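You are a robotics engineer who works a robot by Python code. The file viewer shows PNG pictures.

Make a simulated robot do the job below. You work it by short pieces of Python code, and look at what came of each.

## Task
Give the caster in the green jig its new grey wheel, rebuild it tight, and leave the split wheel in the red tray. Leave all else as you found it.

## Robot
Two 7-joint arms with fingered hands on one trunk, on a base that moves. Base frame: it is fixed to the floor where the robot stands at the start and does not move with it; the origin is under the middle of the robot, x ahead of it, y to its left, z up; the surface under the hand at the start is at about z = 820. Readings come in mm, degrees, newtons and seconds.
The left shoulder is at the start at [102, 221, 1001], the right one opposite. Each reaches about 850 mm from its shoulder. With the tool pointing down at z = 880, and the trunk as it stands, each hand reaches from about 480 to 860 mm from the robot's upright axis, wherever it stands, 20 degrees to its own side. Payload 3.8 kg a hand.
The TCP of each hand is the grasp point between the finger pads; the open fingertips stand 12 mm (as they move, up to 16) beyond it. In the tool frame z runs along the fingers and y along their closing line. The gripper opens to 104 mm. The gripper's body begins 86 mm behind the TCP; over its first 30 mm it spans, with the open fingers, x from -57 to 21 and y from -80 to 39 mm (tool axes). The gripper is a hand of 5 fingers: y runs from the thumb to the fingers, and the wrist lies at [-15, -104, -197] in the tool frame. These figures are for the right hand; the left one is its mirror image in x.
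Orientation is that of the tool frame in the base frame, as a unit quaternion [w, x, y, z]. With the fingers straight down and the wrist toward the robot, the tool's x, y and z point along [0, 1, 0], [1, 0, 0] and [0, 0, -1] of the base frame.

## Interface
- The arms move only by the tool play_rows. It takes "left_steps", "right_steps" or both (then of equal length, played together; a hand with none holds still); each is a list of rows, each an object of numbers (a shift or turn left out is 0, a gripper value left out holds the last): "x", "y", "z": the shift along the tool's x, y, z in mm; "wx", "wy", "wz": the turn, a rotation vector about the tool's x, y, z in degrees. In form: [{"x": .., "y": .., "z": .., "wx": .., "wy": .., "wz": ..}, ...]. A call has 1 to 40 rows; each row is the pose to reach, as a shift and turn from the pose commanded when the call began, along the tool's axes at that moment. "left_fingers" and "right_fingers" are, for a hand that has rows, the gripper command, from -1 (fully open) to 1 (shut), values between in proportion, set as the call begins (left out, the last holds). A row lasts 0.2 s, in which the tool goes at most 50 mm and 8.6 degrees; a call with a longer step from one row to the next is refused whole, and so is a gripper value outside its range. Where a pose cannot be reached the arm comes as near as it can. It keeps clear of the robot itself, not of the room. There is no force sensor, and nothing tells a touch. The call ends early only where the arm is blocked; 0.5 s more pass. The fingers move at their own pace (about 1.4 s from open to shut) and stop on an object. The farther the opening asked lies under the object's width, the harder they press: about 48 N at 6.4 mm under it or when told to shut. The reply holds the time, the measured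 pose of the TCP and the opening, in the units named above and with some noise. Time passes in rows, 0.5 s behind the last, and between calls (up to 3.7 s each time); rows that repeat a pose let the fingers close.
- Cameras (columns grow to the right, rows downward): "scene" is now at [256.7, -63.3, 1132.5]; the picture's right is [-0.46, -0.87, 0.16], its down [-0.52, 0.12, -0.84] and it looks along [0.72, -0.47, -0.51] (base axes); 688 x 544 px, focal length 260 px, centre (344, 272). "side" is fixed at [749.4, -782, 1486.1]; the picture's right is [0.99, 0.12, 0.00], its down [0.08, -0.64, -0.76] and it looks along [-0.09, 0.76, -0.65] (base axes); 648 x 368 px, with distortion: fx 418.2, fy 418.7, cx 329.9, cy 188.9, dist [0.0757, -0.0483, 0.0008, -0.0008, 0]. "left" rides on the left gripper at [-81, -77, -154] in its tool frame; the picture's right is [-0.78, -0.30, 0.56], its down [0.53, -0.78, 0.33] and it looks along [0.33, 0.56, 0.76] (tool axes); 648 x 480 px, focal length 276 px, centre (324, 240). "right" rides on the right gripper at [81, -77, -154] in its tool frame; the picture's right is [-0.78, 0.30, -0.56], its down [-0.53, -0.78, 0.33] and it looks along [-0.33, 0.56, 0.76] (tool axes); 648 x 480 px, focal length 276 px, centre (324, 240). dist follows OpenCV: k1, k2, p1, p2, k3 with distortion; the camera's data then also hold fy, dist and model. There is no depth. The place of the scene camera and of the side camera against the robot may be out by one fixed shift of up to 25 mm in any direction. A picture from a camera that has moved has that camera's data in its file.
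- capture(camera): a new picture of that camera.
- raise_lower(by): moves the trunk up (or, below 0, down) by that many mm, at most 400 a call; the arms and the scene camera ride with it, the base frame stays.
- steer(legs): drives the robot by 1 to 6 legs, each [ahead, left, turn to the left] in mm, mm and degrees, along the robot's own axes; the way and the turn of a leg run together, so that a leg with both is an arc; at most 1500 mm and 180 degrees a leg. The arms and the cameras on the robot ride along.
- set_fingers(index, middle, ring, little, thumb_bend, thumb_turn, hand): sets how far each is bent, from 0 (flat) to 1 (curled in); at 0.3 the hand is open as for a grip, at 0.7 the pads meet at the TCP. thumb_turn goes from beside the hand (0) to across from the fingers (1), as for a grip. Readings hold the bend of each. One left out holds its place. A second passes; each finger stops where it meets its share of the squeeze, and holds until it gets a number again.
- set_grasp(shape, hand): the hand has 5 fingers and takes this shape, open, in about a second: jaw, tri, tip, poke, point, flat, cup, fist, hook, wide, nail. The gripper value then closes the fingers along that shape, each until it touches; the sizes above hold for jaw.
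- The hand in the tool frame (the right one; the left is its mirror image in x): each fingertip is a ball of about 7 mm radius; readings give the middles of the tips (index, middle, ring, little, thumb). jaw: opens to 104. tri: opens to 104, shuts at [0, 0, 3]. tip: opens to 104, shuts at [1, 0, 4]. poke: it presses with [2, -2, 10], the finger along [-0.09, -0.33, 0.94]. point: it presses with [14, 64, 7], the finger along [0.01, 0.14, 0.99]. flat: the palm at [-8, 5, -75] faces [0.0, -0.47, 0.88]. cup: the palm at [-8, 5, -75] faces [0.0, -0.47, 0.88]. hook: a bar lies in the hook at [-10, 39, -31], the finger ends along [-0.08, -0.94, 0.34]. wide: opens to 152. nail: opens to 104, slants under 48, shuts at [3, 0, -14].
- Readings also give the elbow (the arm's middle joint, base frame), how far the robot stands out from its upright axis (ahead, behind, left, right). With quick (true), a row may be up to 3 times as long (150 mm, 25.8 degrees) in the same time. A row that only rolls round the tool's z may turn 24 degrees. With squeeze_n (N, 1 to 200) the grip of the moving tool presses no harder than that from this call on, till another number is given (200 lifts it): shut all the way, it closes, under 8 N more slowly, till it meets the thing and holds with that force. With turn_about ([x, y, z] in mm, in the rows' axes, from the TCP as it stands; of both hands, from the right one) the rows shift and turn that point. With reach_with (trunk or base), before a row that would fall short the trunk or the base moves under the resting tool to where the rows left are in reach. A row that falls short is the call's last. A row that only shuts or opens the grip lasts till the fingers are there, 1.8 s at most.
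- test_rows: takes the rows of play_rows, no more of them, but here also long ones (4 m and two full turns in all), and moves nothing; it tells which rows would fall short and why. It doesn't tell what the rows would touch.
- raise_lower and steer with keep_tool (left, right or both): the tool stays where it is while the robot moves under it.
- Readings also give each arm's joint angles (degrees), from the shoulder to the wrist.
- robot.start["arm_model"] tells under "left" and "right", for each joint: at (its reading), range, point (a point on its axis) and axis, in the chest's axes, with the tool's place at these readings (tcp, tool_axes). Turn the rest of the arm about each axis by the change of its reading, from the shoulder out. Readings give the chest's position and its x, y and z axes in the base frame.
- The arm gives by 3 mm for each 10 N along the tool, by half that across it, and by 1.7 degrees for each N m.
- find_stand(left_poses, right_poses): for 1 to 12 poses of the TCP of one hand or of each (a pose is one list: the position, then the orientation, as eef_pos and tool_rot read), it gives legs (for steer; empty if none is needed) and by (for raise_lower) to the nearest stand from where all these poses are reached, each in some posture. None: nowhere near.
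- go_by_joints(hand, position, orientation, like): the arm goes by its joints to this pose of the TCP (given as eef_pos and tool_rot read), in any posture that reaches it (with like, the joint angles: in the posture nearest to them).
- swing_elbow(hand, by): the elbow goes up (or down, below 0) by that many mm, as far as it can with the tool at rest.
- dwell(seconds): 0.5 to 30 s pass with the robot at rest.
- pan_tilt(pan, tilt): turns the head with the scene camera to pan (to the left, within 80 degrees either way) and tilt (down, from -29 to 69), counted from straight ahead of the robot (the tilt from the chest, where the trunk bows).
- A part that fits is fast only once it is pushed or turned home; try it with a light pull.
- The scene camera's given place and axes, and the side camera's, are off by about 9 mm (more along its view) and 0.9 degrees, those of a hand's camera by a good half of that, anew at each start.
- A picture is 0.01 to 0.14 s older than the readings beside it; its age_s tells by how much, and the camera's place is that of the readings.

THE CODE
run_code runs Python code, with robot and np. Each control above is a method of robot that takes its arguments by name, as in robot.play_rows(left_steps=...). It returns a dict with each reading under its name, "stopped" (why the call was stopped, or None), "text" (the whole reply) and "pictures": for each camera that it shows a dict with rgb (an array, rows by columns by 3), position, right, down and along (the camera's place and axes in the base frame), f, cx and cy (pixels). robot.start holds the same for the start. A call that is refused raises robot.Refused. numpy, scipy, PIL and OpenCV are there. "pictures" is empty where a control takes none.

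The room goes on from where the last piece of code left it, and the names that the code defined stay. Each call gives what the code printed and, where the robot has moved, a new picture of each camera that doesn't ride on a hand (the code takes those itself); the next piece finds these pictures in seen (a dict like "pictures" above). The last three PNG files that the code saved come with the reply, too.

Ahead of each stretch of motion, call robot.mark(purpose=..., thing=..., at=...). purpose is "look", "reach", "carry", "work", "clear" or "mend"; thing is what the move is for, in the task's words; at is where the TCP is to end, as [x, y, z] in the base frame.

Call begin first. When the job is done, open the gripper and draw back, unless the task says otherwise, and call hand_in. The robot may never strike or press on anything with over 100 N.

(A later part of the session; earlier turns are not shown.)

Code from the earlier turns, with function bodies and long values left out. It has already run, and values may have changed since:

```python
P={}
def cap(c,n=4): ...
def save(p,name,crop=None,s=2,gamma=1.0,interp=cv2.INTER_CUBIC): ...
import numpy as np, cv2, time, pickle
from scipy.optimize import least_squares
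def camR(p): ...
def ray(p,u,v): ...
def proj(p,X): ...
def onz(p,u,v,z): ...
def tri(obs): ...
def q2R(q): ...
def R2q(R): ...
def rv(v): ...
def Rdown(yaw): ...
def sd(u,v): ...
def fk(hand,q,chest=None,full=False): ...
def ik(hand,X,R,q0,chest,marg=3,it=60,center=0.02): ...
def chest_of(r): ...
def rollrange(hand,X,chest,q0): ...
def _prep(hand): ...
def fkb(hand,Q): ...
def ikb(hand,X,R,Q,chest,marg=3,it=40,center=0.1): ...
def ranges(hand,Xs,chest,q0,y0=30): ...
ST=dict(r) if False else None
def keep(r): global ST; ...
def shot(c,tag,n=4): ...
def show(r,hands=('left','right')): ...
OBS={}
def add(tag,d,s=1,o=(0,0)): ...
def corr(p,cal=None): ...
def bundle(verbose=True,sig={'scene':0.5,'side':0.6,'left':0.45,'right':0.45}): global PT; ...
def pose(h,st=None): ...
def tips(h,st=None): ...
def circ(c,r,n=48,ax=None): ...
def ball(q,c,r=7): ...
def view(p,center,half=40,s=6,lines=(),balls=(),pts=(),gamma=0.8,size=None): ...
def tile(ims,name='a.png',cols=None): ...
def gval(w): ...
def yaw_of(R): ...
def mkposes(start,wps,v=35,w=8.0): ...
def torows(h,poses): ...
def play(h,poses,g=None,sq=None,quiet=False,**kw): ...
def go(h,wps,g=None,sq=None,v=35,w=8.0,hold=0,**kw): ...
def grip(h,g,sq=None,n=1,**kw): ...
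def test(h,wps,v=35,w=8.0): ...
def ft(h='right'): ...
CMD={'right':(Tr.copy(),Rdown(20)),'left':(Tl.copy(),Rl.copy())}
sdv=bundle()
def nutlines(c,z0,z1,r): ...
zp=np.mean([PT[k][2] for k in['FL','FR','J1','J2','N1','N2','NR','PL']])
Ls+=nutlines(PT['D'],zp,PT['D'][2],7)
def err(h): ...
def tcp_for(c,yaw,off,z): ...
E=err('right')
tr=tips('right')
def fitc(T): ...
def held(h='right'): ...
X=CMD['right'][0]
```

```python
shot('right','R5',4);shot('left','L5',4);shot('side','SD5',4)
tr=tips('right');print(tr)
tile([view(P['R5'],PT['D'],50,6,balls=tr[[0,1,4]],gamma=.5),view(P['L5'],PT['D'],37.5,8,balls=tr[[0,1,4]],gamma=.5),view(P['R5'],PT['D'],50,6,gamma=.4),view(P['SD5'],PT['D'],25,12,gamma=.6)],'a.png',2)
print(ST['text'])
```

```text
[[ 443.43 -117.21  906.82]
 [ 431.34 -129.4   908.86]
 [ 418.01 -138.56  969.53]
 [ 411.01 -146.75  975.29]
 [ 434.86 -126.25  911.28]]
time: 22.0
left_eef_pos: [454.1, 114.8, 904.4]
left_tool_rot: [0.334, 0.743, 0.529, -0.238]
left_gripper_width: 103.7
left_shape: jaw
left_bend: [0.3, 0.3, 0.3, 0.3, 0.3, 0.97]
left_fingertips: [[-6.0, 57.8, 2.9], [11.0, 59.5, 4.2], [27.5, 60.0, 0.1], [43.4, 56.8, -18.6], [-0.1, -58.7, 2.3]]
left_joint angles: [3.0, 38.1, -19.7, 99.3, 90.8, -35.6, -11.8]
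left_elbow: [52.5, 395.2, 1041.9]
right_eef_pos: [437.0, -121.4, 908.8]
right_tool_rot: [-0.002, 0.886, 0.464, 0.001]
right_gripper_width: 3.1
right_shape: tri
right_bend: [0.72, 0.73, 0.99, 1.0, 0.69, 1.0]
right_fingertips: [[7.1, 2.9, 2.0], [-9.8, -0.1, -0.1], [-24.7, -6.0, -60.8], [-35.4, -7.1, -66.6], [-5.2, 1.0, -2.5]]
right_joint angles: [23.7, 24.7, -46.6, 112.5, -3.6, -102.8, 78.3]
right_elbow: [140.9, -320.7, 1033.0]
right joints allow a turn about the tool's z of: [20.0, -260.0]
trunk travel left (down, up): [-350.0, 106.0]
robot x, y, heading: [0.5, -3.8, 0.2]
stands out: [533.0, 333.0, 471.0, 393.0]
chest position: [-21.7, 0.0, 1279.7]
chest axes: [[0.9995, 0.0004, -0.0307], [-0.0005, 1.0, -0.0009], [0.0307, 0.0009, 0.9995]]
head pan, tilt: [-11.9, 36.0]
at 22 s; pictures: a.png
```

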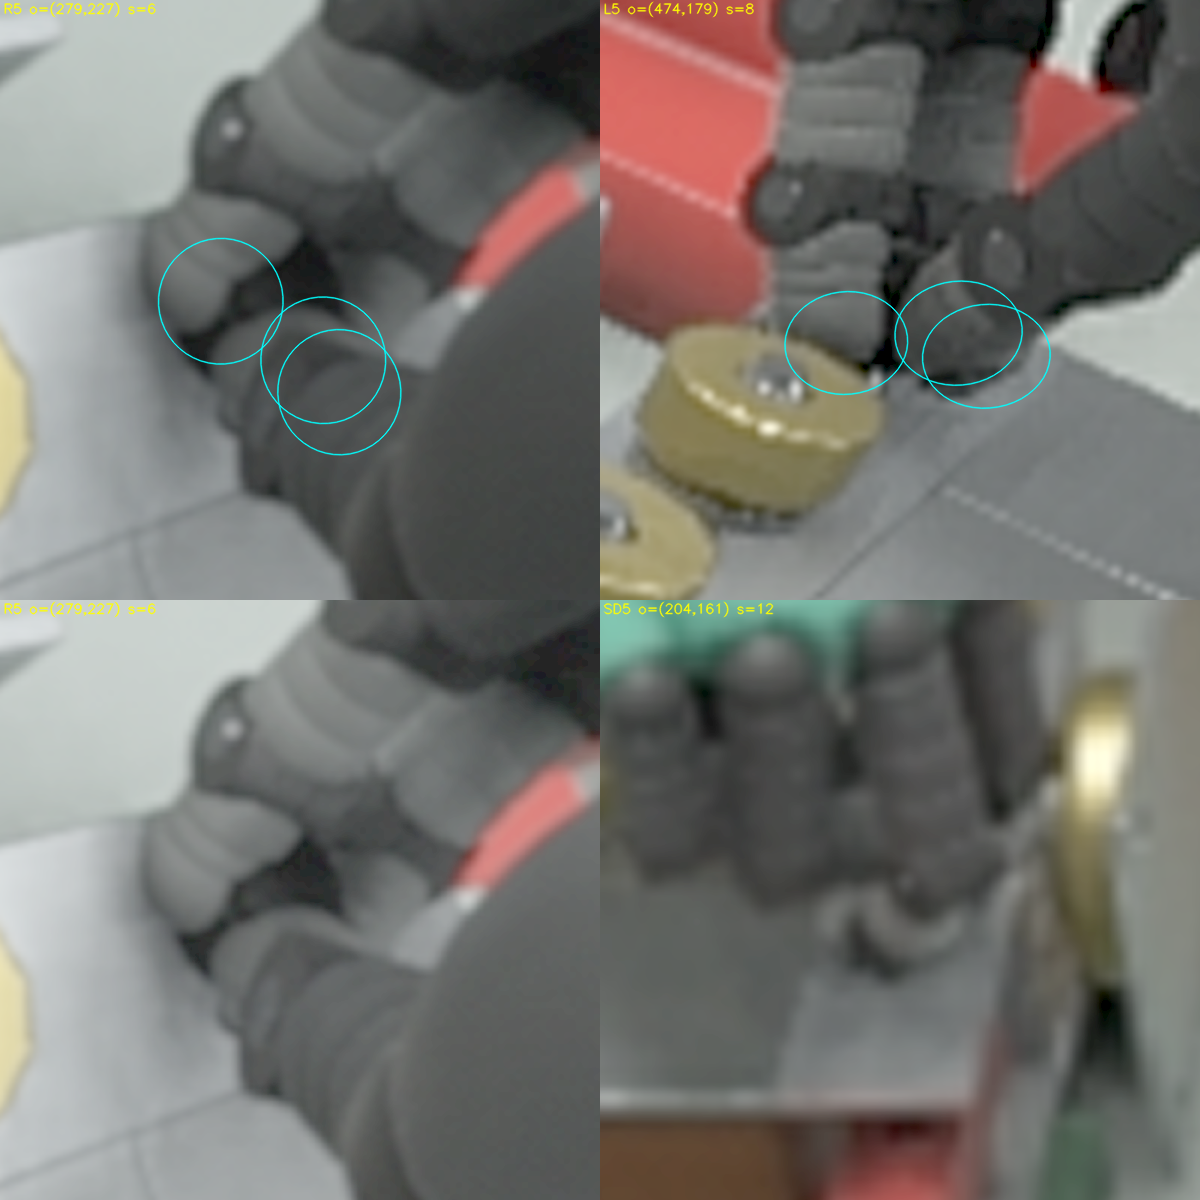

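```python
Ls=nutlines(PT['D'],900,912.5,8)
shot('right','R5',10);shot('left','L5',10)
def boost(p,g):
    q=dict(p);q['rgb']=np.clip(p['rgb'].astype(float)*g,0,255).astype(np.uint8);return q
tile([view(boost(P['R5'],2.2),PT['D'],37.5,8,lines=Ls,gamma=.7),view(boost(P['L5'],2.2),PT['D'],25,12,lines=Ls,gamma=.7),view(boost(P['R4'],2.2),PT['D'],37.5,8,lines=Ls,gamma=.7),view(boost(P['L4'],2.2),PT['D'],25,12,lines=Ls,gamma=.7)],'a.png',2)
```

```text
at 22 s; pictures: a.png
```

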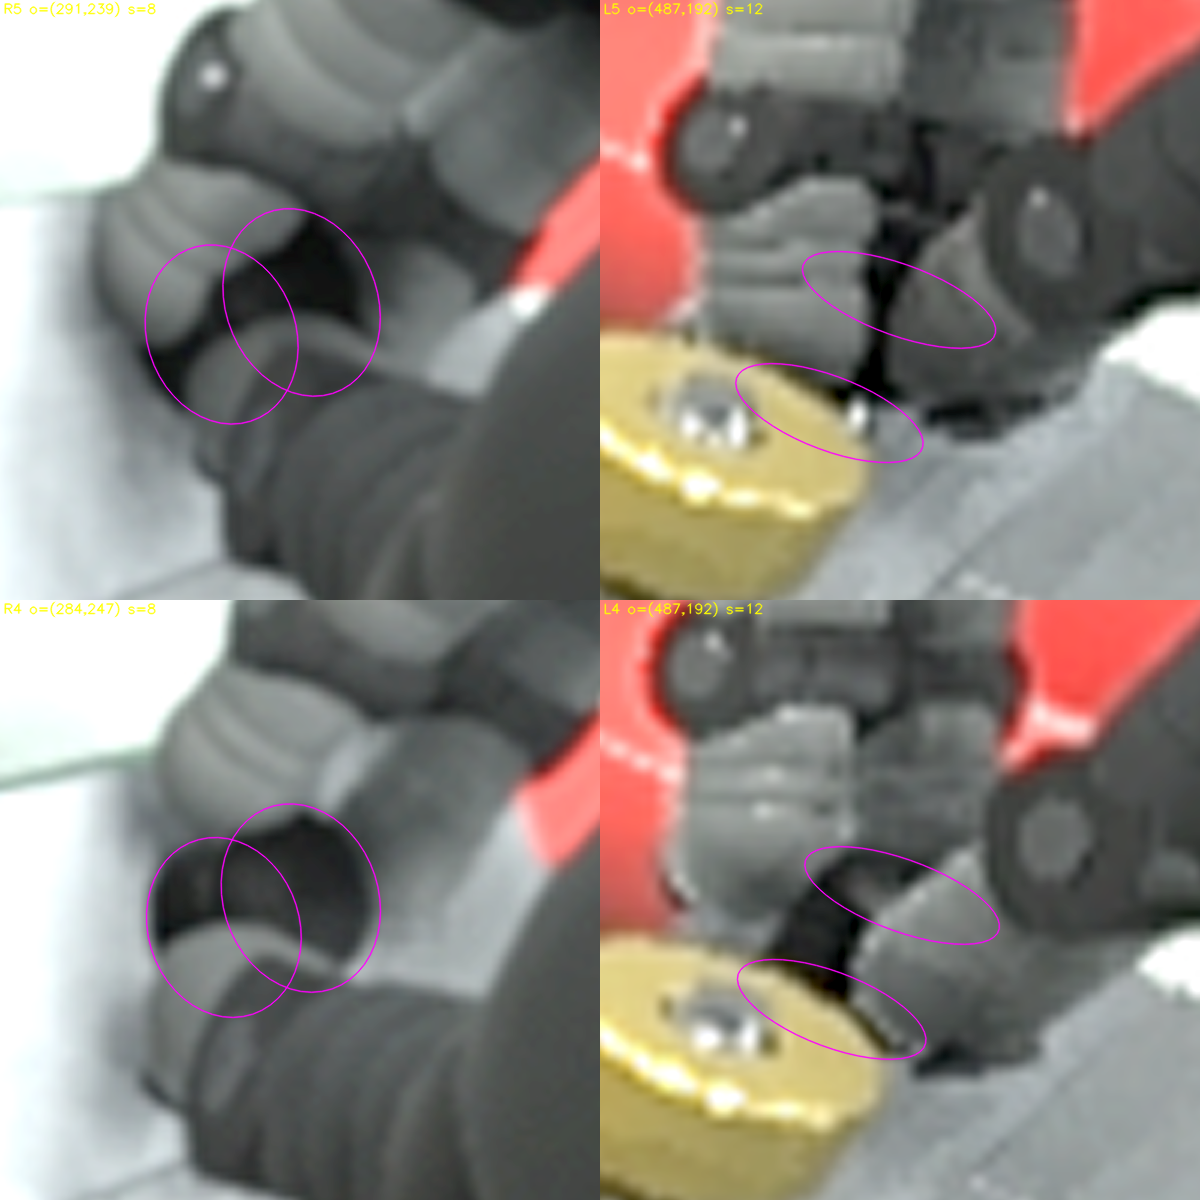

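```python
shot('scene','S5',10)
tile([view(boost(P['R5'],3),PT['D']+[0,0,4],30,10,gamma=.8),view(boost(P['L5'],3.5),PT['D']+[0,0,2],20,15,gamma=.8),view(boost(P['S5'],3),PT['D'],20,15,gamma=.8,lines=Ls),view(boost(P['SD5'],2.5),PT['D'],20,15,gamma=.8,lines=Ls)],'a.png',2)
```

```text
at 22 s; pictures: a.png
```

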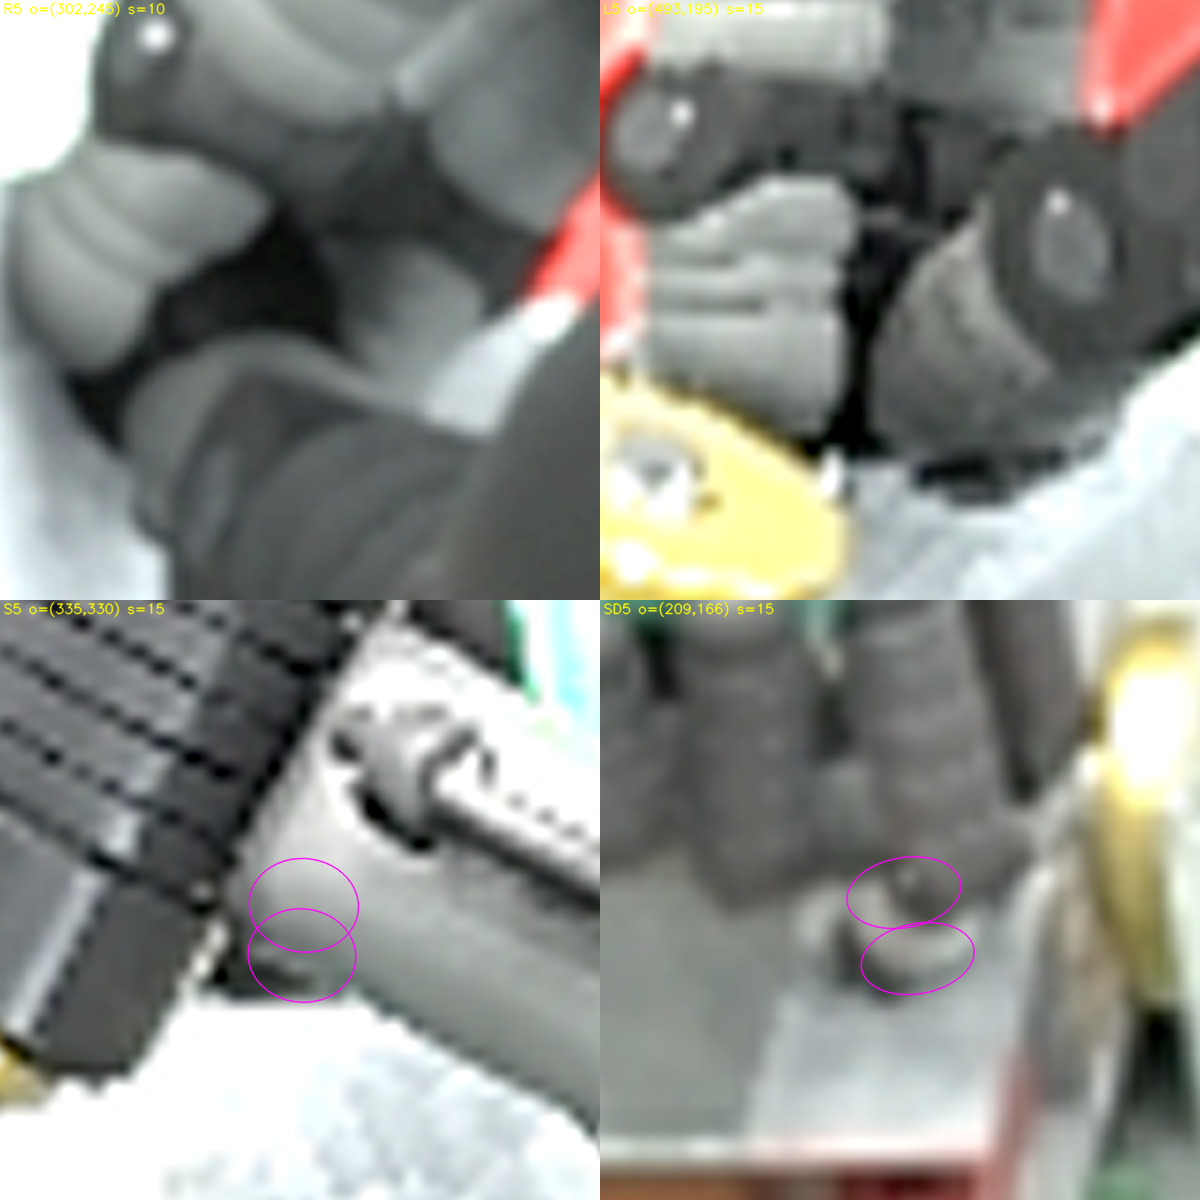

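```python
robot.mark(purpose='mend',thing='the black cap of the caster',at=CMD['right'][0].tolist())
grip('right',1,sq=8,n=3);ft();held()
shot('right','R6',8);shot('left','L6',8)
tr=tips('right')
tile([view(boost(P['R6'],2.5),PT['D']+[0,0,4],37.5,8,gamma=.8,lines=Ls,balls=tr[[0,1,4]]),view(boost(P['L6'],3),PT['D']+[0,0,2],25,12,gamma=.8,lines=Ls,balls=tr[[0,1,4]])],'a.png',2)
```

```text
right t 23.1 pos [ 435.1 -119.3  911.2] yaw -34.7 err [-5.59  4.71 -0.3 ] [0.51 0.01 0.28] w 0.0 
right tips [[9.2, 0.9, 2.1], [-10.3, 0.7, 1.3], [-24.7, -4.0, -65.9], [-35.8, -5.0, -71.3], [-4.0, 0.5, 0.0]] bend [0.72, 0.72, 1.0, 1.0, 0.72, 1.0] q [23.7, 24.6, -46.5, 112.7, -3.5, -103.0, 78.3]
circle [ 567.67 -213.79] r 162.29 in tool [ -2.16 157.78] z [909.16 909.82 911.17]
at 23 s; pictures: scene, side, a.png
```

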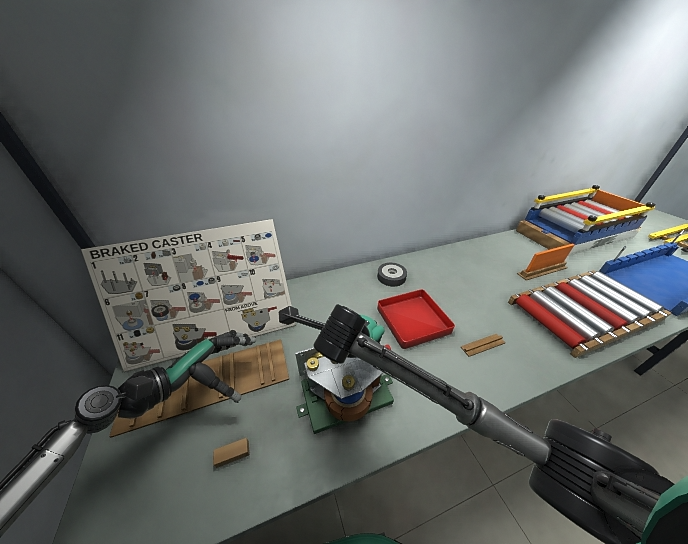

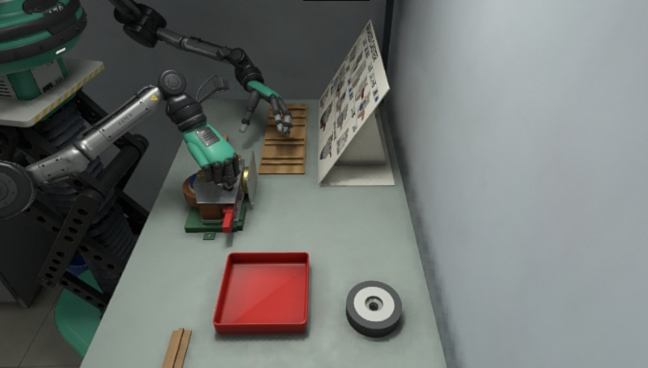

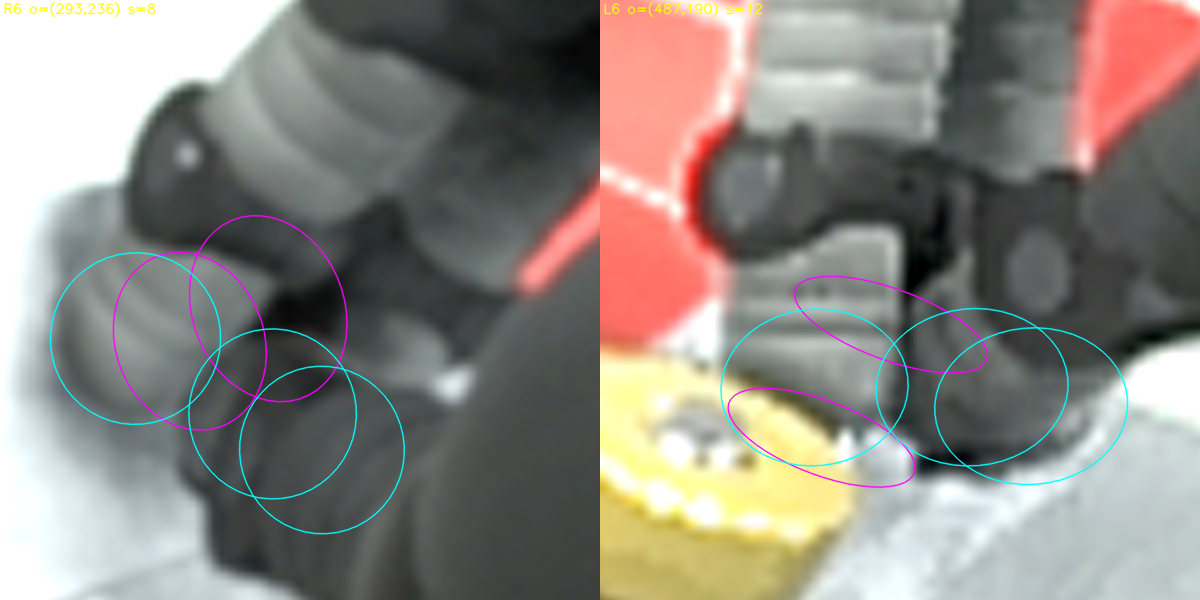

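```python
print(ST['chest position'],ST['robot x, y, heading'])
grip('right',gval(34),sq=15,n=1);ft()
print(ST['chest position'],ST['robot x, y, heading'],ST['left_eef_pos'])
shot('right','R7',8);shot('left','L7',8)
tr=tips('right')
tile([view(boost(P['R7'],1.5),PT['D']+[0,0,4],50,6,gamma=.7,lines=Ls,balls=tr[[0,1,4]]),view(boost(P['L7'],2),PT['D']+[0,0,2],37.5,8,gamma=.7,lines=Ls,balls=tr[[0,1,4]])],'a.png',2)
```

```text
[-22.9, 2.0, 1279.5] [0.5, -3.9, 0.2]
right t 25.3 pos [ 440.1 -125.2  909.9] yaw -35.0 err [-0.59 -1.19 -1.6 ] [ 0.11 -0.2   0.03] w 33.0 
right tips [[8.7, 22.9, 4.7], [-8.9, 24.4, 3.5], [-25.0, -6.6, -55.3], [-36.0, -8.1, -61.7], [0.6, -25.0, 3.2]] bend [0.57, 0.57, 0.95, 0.96, 0.57, 1.0] q [24.0, 24.7, -46.2, 112.4, -3.6, -102.9, 78.1]
[-21.3, -0.2, 1279.3] [0.6, -3.9, 0.2] [455.6, 111.8, 904.6]
at 26 s; pictures: scene, side, a.png
```

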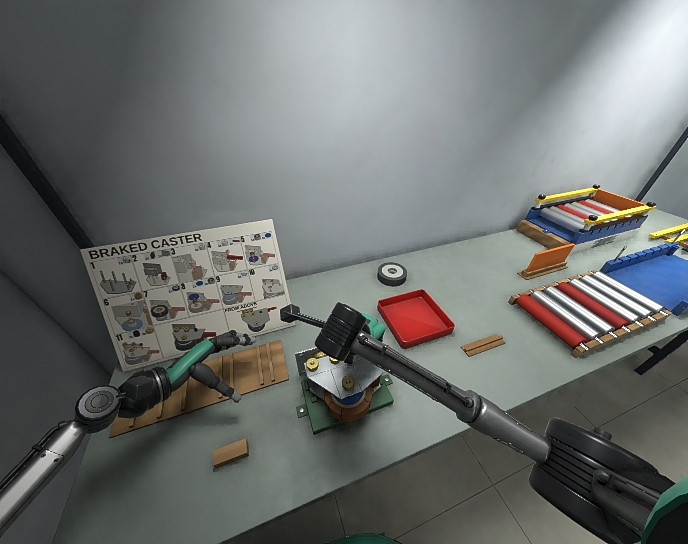

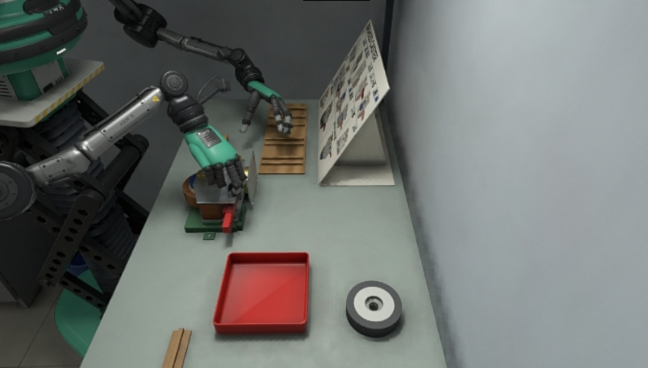

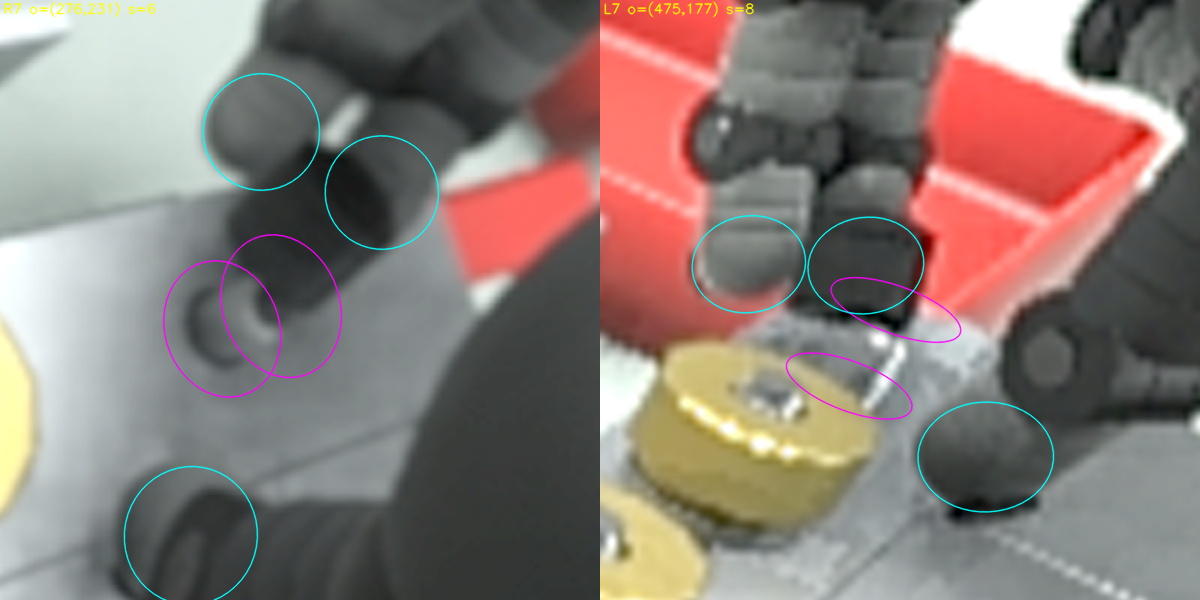

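```python
shot('right','R7',12);shot('left','L7',12);shot('side','SD7',12)
c0=tri([(corr(P['R7']),327.7,269.3),(corr(P['L7']),507.5,211.4)]);print(c0,tips('right'))
tile([view(boost(P['R7'],3),c0[0],30,10,gamma=.8),view(boost(P['L7'],3),c0[0],20,15,gamma=.8),view(boost(P['SD7'],2),c0[0],20,15,gamma=.8,pts=[c0[0]])],'a.png',2)
```

```text
(array([ 450.09, -130.55,  911.57]), array([0.11, 0.11])) [[ 463.87 -131.19  905.27]
 [ 455.   -146.47  906.41]
 [ 420.17 -142.    965.1 ]
 [ 412.61 -150.17  971.46]
 [ 419.97 -110.37  906.66]]
at 26 s; pictures: a.png
```

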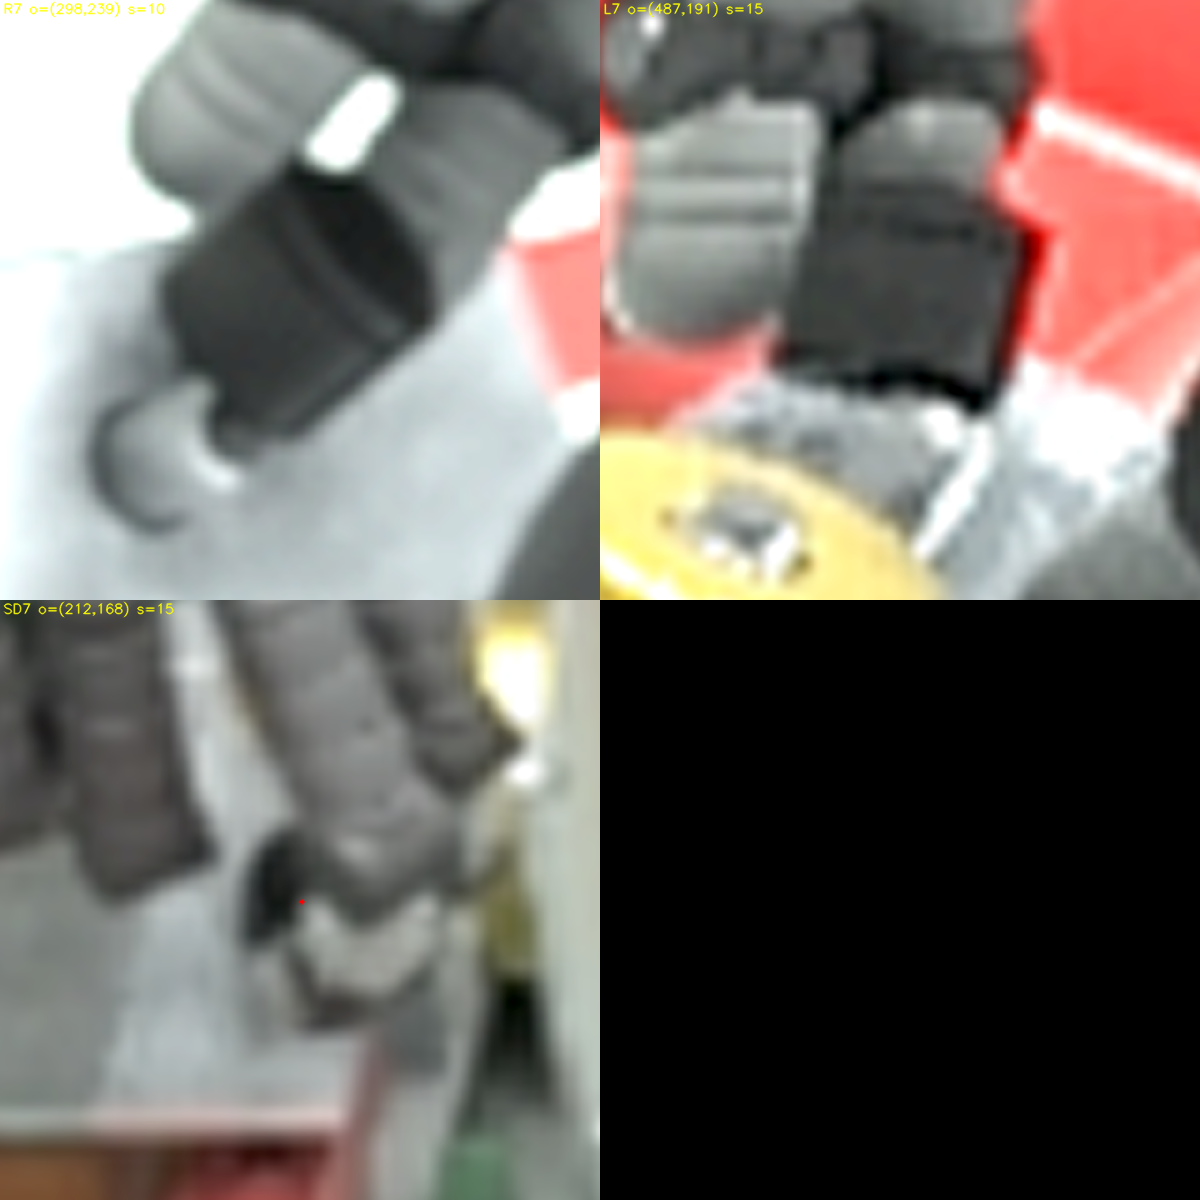

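```python
X,R=CMD['right']
go('right',[(X+R@[0,4,-1.0],None,0.8)],hold=1);ft()
shot('right','R8',8);shot('left','L8',8)
tile([view(boost(P['R8'],2.5),c0[0],37.5,8,gamma=.8),view(boost(P['L8'],2.5),c0[0],25,12,gamma=.8)],'a.png',2)
```

```text
right t 27.7 pos [ 443.7 -128.   911.8] yaw -35.0 err [-0.27 -1.7  -0.7 ] [ 0.11 -0.2   0.03] w 34.2 
right tips [[8.0, 24.6, 4.2], [-8.9, 24.4, 3.5], [-25.0, -6.6, -55.3], [-36.0, -8.1, -61.7], [0.6, -25.0, 3.2]] bend [0.57, 0.57, 0.95, 0.96, 0.57, 1.0] q [24.3, 24.9, -45.7, 112.1, -3.2, -102.8, 77.7]
at 28 s; pictures: scene, side, a.png
```

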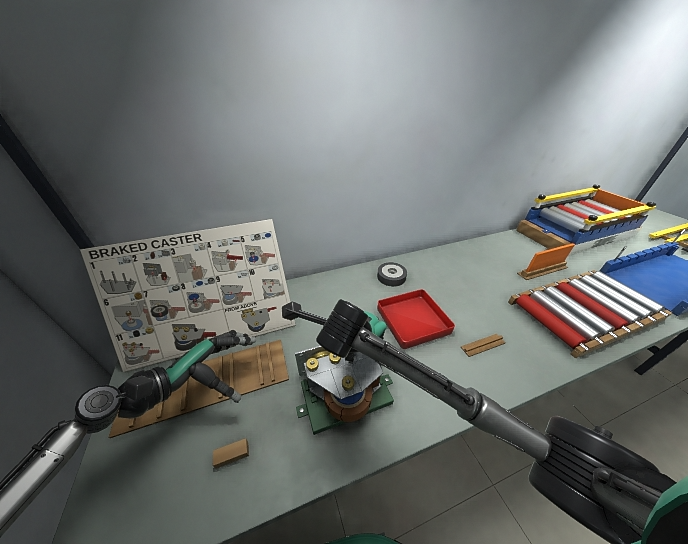

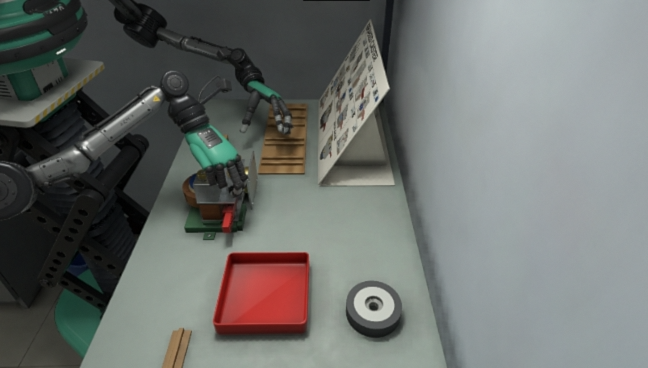

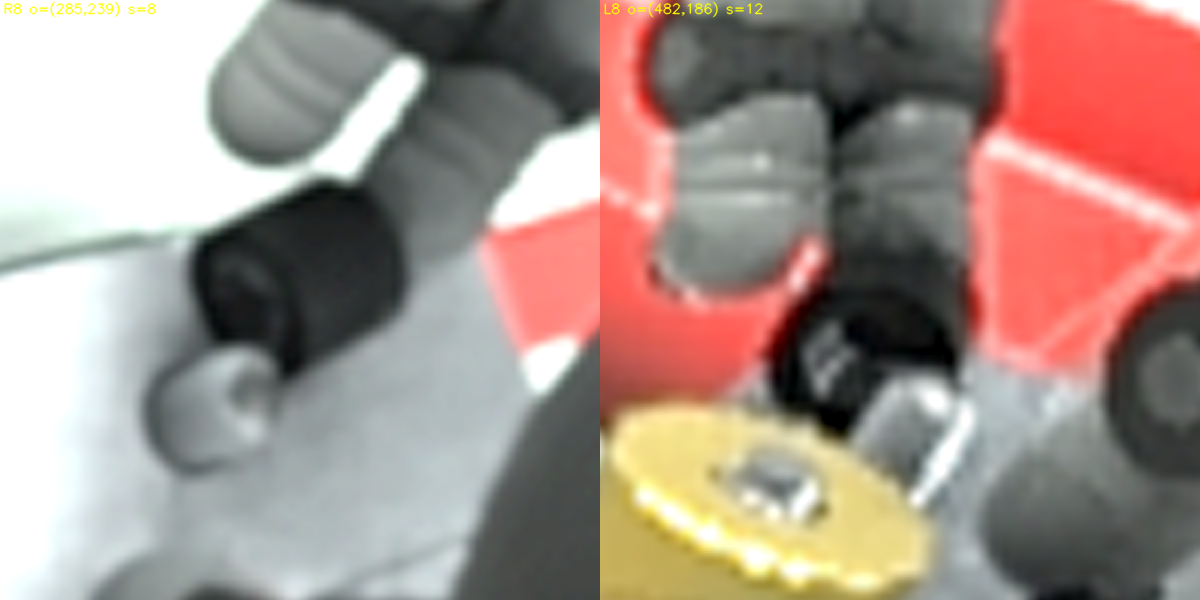

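```python
def frame(a):
    a=np.asarray(a,float);a=a/np.linalg.norm(a);b=np.cross(a,[0.01,0.02,1.]) if abs(a[2])<.9 else np.cross(a,[1.,0,0]);b/=np.linalg.norm(b);return np.array([b,np.cross(a,b),a]).T
def cyl(c,a,r,h):
    F=frame(a);return [circ(np.asarray(c)+F[:,2]*s*h/2,r,ax=F) for s in(-1,1)]
def silh(q,c,a,r,h):
    pts=np.vstack([proj(q,L) for L in cyl(c,a,r,h)]).astype(np.float32);return cv2.convexHull(pts)
def fitcyl(data,c,a,r,h,freeR=False):
    # data: list of (pic, outline pixel points)
    qs=[(corr(p),np.array(u,float)) for p,u in data]
    def f(x):
        aa=rv([0,0,x[3]])@rv([0,x[4],0])@[0,0,1.];out=[]
        for q,u in qs:
            H=silh(q,x[:3],aa,x[5],x[6]);out+=[cv2.pointPolygonTest(H,(float(i),float(j)),True) for i,j in u]
        return np.r_[out,(x[5]-r)/(1 if freeR else .05),(x[6]-h)/(1 if freeR else .05)]
    a=np.array(a)/np.linalg.norm(a)
    s=least_squares(f,np.r_[c,np.degrees(np.arctan2(a[1],a[0])),np.degrees(np.arccos(a[2])),r,h],diff_step=None,jac=lambda x:np.array([(f(x+d)-f(x-d))/0.1 for d in np.eye(7)*0.05]).T)
    x=s.x;print('fit',x,'rms',np.sqrt((s.fun**2).mean()));return x[:3],rv([0,0,x[3]])@rv([0,x[4],0])@[0,0,1.],x[5],x[6]
uR=np.array([(192,270),(205,240),(260,208),(322,178),(360,190),(395,230),(409,275),(400,305),(345,342),(295,372),(205,320)])/8+[285,239]
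uL=(np.array([(768,370),(790,315),(790,410),(820,425),(968,300),(965,345)])-[600,0])/12+[482,186]
oe=tri([(corr(P['R8']),285+250/8,239+300/8),(corr(P['L8']),482+262/12,186+365/12)]);print(oe)
cc,aa,rr,hh=fitcyl([(P['R8'],uR),(P['L8'],uL)],[452,-132,908],[.8,-.55,.1],7.8,13,True)
Lc=cyl(cc,aa,rr,hh)+[np.array([PT['FL'],PT['FR'],PT['NR']])]
print(aa,tips('right'))
tile([view(boost(P['R8'],2.5),c0[0],37.5,8,gamma=.8,lines=Lc,balls=tips('right')[[0,1,4]]),view(boost(P['L8'],2.5),c0[0],25,12,gamma=.8,lines=Lc)],'a.png',2)
```

```text
(array([ 450.96, -129.96,  904.85]), array([0.52, 0.52]))
fit [ 452.88 -135.35  905.11  -72.25   89.93    7.06   12.9 ] rms 0.24358300196848098
[ 0.3  -0.95  0.  ] [[ 468.46 -135.54  907.67]
 [ 458.6  -149.27  908.31]
 [ 423.77 -144.8   967.  ]
 [ 416.21 -152.97  973.36]
 [ 423.57 -113.17  908.56]]
at 28 s; pictures: a.png
```

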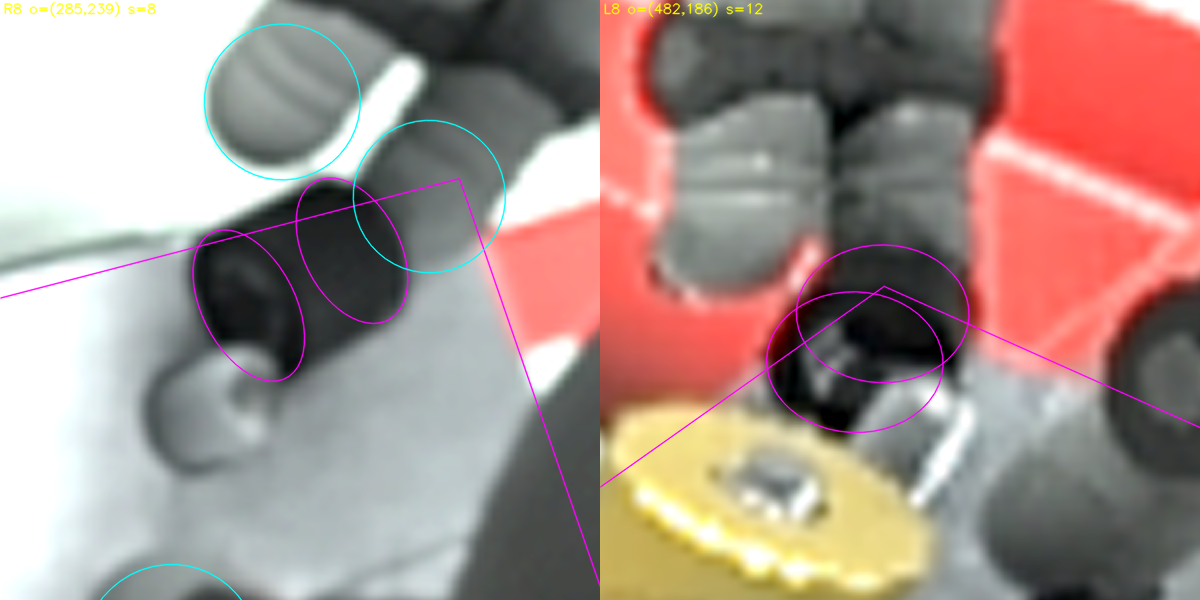

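```python
X,R=CMD['right']
capc=np.array([452.5,-134,907.2]);capa=np.array([0.3,-0.954,0])
Rp=rv(-45*np.array([-0.954,-0.3,0]))@Rdown(17.5)
print(Rp[:,2],Rp[:,1])
robot.mark(purpose='mend',thing='the black cap of the caster',at=capc.tolist())
hov=capc+[0,-18,48]
go('right',[(X+R@[0,2,-8],None,4),(X+R@[0,2,-36],None,15)])
r=keep(robot.set_grasp(shape='tip',hand='right'));ft()
test('right',[(hov,Rp),(capc,Rp)])
```

```text
[-0.21  0.67 -0.71] [0.95 0.3  0.  ]
right t 29.3 pos [ 446.2 -128.   948.9] yaw -35.0 err [ 0.59 -0.55  0.4 ] [ 0.11 -0.2   0.03] w 34.2 
right tips [[1.0, 59.7, 2.7], [-9.0, -3.0, -45.3], [-25.0, -6.6, -55.3], [-36.0, -8.1, -61.7], [-0.2, -59.4, 2.1]] bend [0.31, 0.92, 0.95, 0.96, 0.34, 0.98] q [26.8, 24.3, -43.6, 115.1, -1.5, -107.7, 74.9]
every row is in reach
right fingertips at the last pose, as now bent (base frame): [[508.0, -115.0, 906.0], [461.0, -172.0, 933.0], [463.0, -191.0, 929.0], [465.0, -203.0, 926.0], [395.0, -151.0, 906.0]]
at 30 s; pictures: scene, side
```

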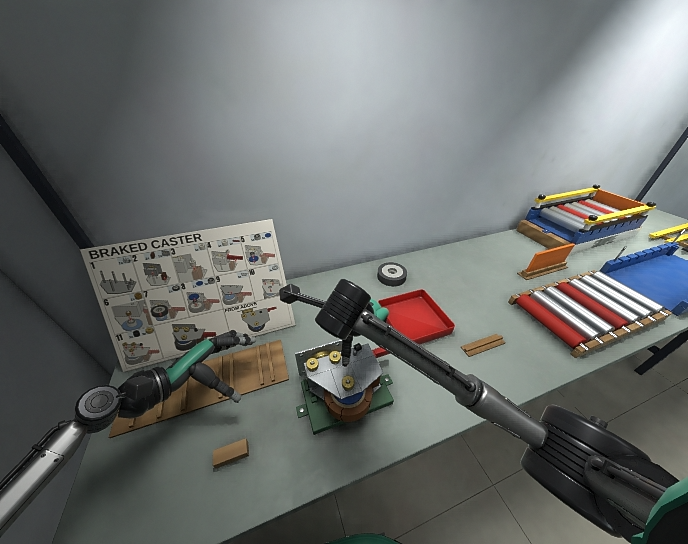

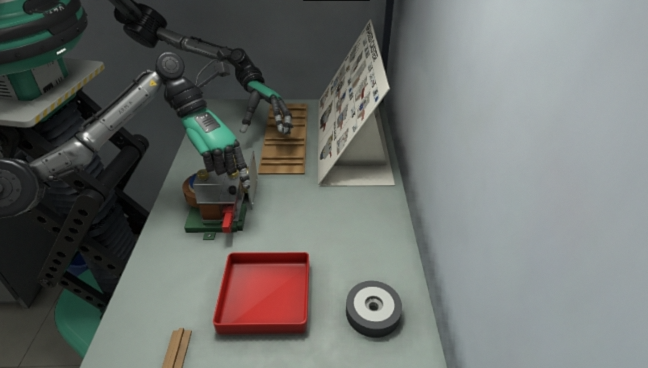

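```python
hov=capc+[0,-8,30]
go('right',[(hov+[0,0,8],Rp),(hov,Rp,8)],g=gval(26));ft()
shot('right','R9',8);shot('left','L9',8);shot('scene','S9',8)
Lc=cyl(capc,capa,7.3,13)+[np.array([PT['FL'],PT['FR'],PT['NR']])]
tr=tips('right')[[0,4]]
tile([view(boost(P['R9'],1.5),capc,50,6,gamma=.7,lines=Lc,balls=tr),view(boost(P['L9'],2),capc+[0,0,10],37.5,8,gamma=.7,lines=Lc,balls=tr),view(boost(P['S9'],1.5),capc,25,12,gamma=.7,lines=Lc,balls=tr)],'a.png',2)
```

```text
right t 32.8 pos [ 453.4 -141.4  936.2] yaw 12.6 err [ 0.9  0.6 -1. ] [0.25 0.16 0.16] w 29.2 
right tips [[1.2, 19.8, 3.3], [-8.5, -3.7, -46.9], [-25.0, -6.6, -55.3], [-36.0, -8.1, -61.7], [0.2, -20.6, 2.3]] bend [0.6, 0.93, 0.95, 0.96, 0.59, 1.0] q [11.4, 42.6, -18.7, 99.5, 85.1, -54.0, 5.7]
at 33 s; pictures: scene, side, a.png
```

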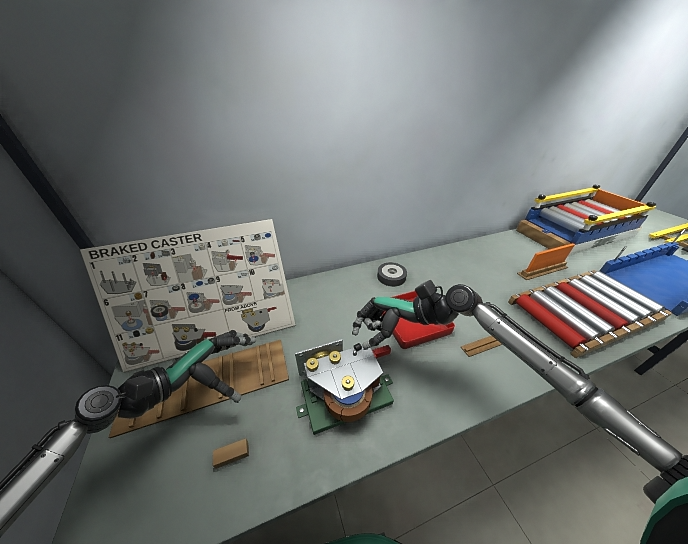

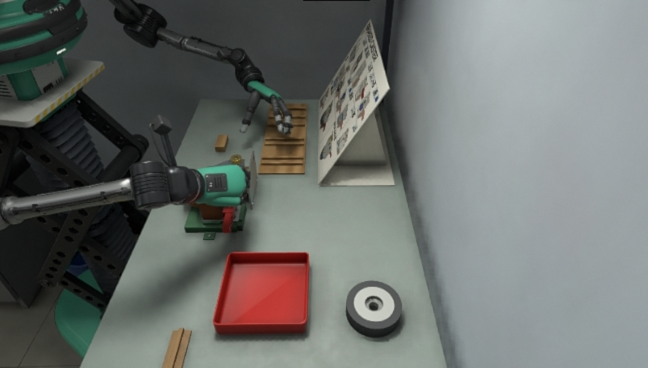

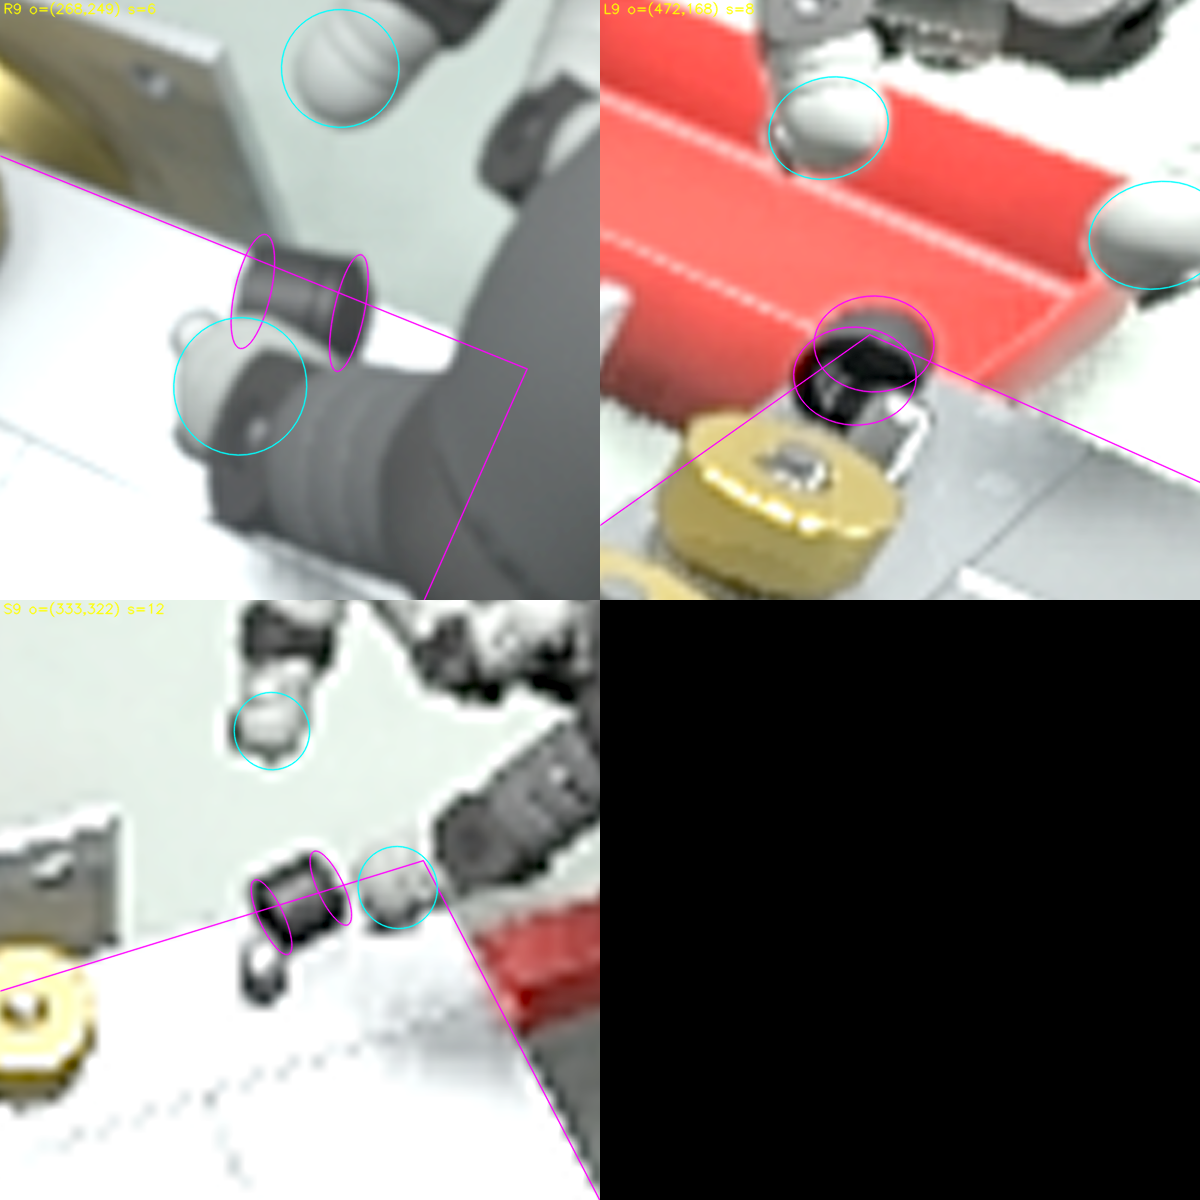

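```python
capc=np.array([452.7,-134.8,907.0])
Xg=capc+[0,0,1.8]-Rp@[0.7,0,3.0]
E=err('right')
go('right',[(Xg-E*0.7+[0,0,7],Rp,10),(Xg-E*0.7,Rp,2.5)],hold=1)
print(pose('right')[0]-Xg,tips('right')[[0,4]])
```

```text
right t 34.0 pos [ 452.8 -138.   911.1] yaw 12.4 err [-0.06 -0.28 -0.03] [-0.03  0.28 -0.03] w 29.3 
[-0.69 -0.7   0.67] [[ 470.73 -129.03  909.53]
 [ 432.61 -142.49  909.71]]
at 34 s; pictures: scene, side
```

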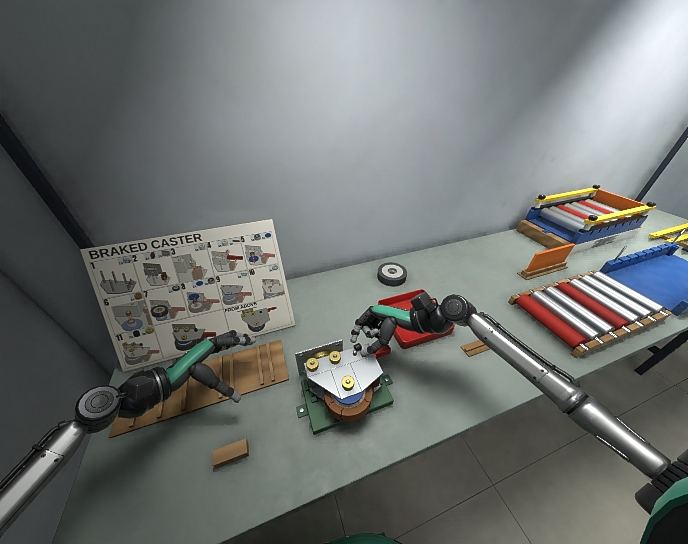

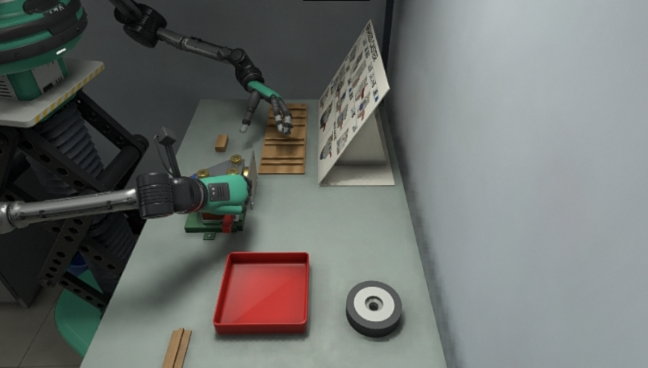

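```python
go('right',[(Xg+[0.2,0.3,-0.4],Rp,2)],hold=0)
grip('right',1,sq=5);ft();print(tips('right')[[0,4]])
shot('right','R10',8);shot('left','L10',8)
Lc=cyl(capc,capa,7.1,13)
tr=tips('right')[[0,4]]
tile([view(boost(P['R10'],1.5),capc,37.5,8,gamma=.7,lines=Lc,balls=tr),view(boost(P['L10'],2),capc,25,12,gamma=.7,lines=Lc,balls=tr)],'a.png',2)
```

```text
right t 34.6 pos [ 453.4 -137.9  909.2] yaw 12.4 err [-0.29 -0.9  -0.83] [-0.03  0.28 -0.03] w 29.3 
right t 36.3 pos [ 453.1 -137.9  909.3] yaw 12.4 err [-0.59 -0.9  -0.73] [-0.03  0.28 -0.03] w 11.2 
right tips [[1.5, 13.3, 4.9], [-8.5, -2.8, -51.9], [-25.1, -6.7, -59.3], [-35.9, -7.4, -66.2], [1.1, -13.5, 3.0]] bend [0.65, 0.96, 0.98, 0.99, 0.66, 1.0] q [11.0, 40.4, -20.1, 96.2, 84.6, -52.5, 2.4]
[[ 464.42 -129.59  906.84]
 [ 439.35 -139.18  908.02]]
at 36 s; pictures: scene, side, a.png
```

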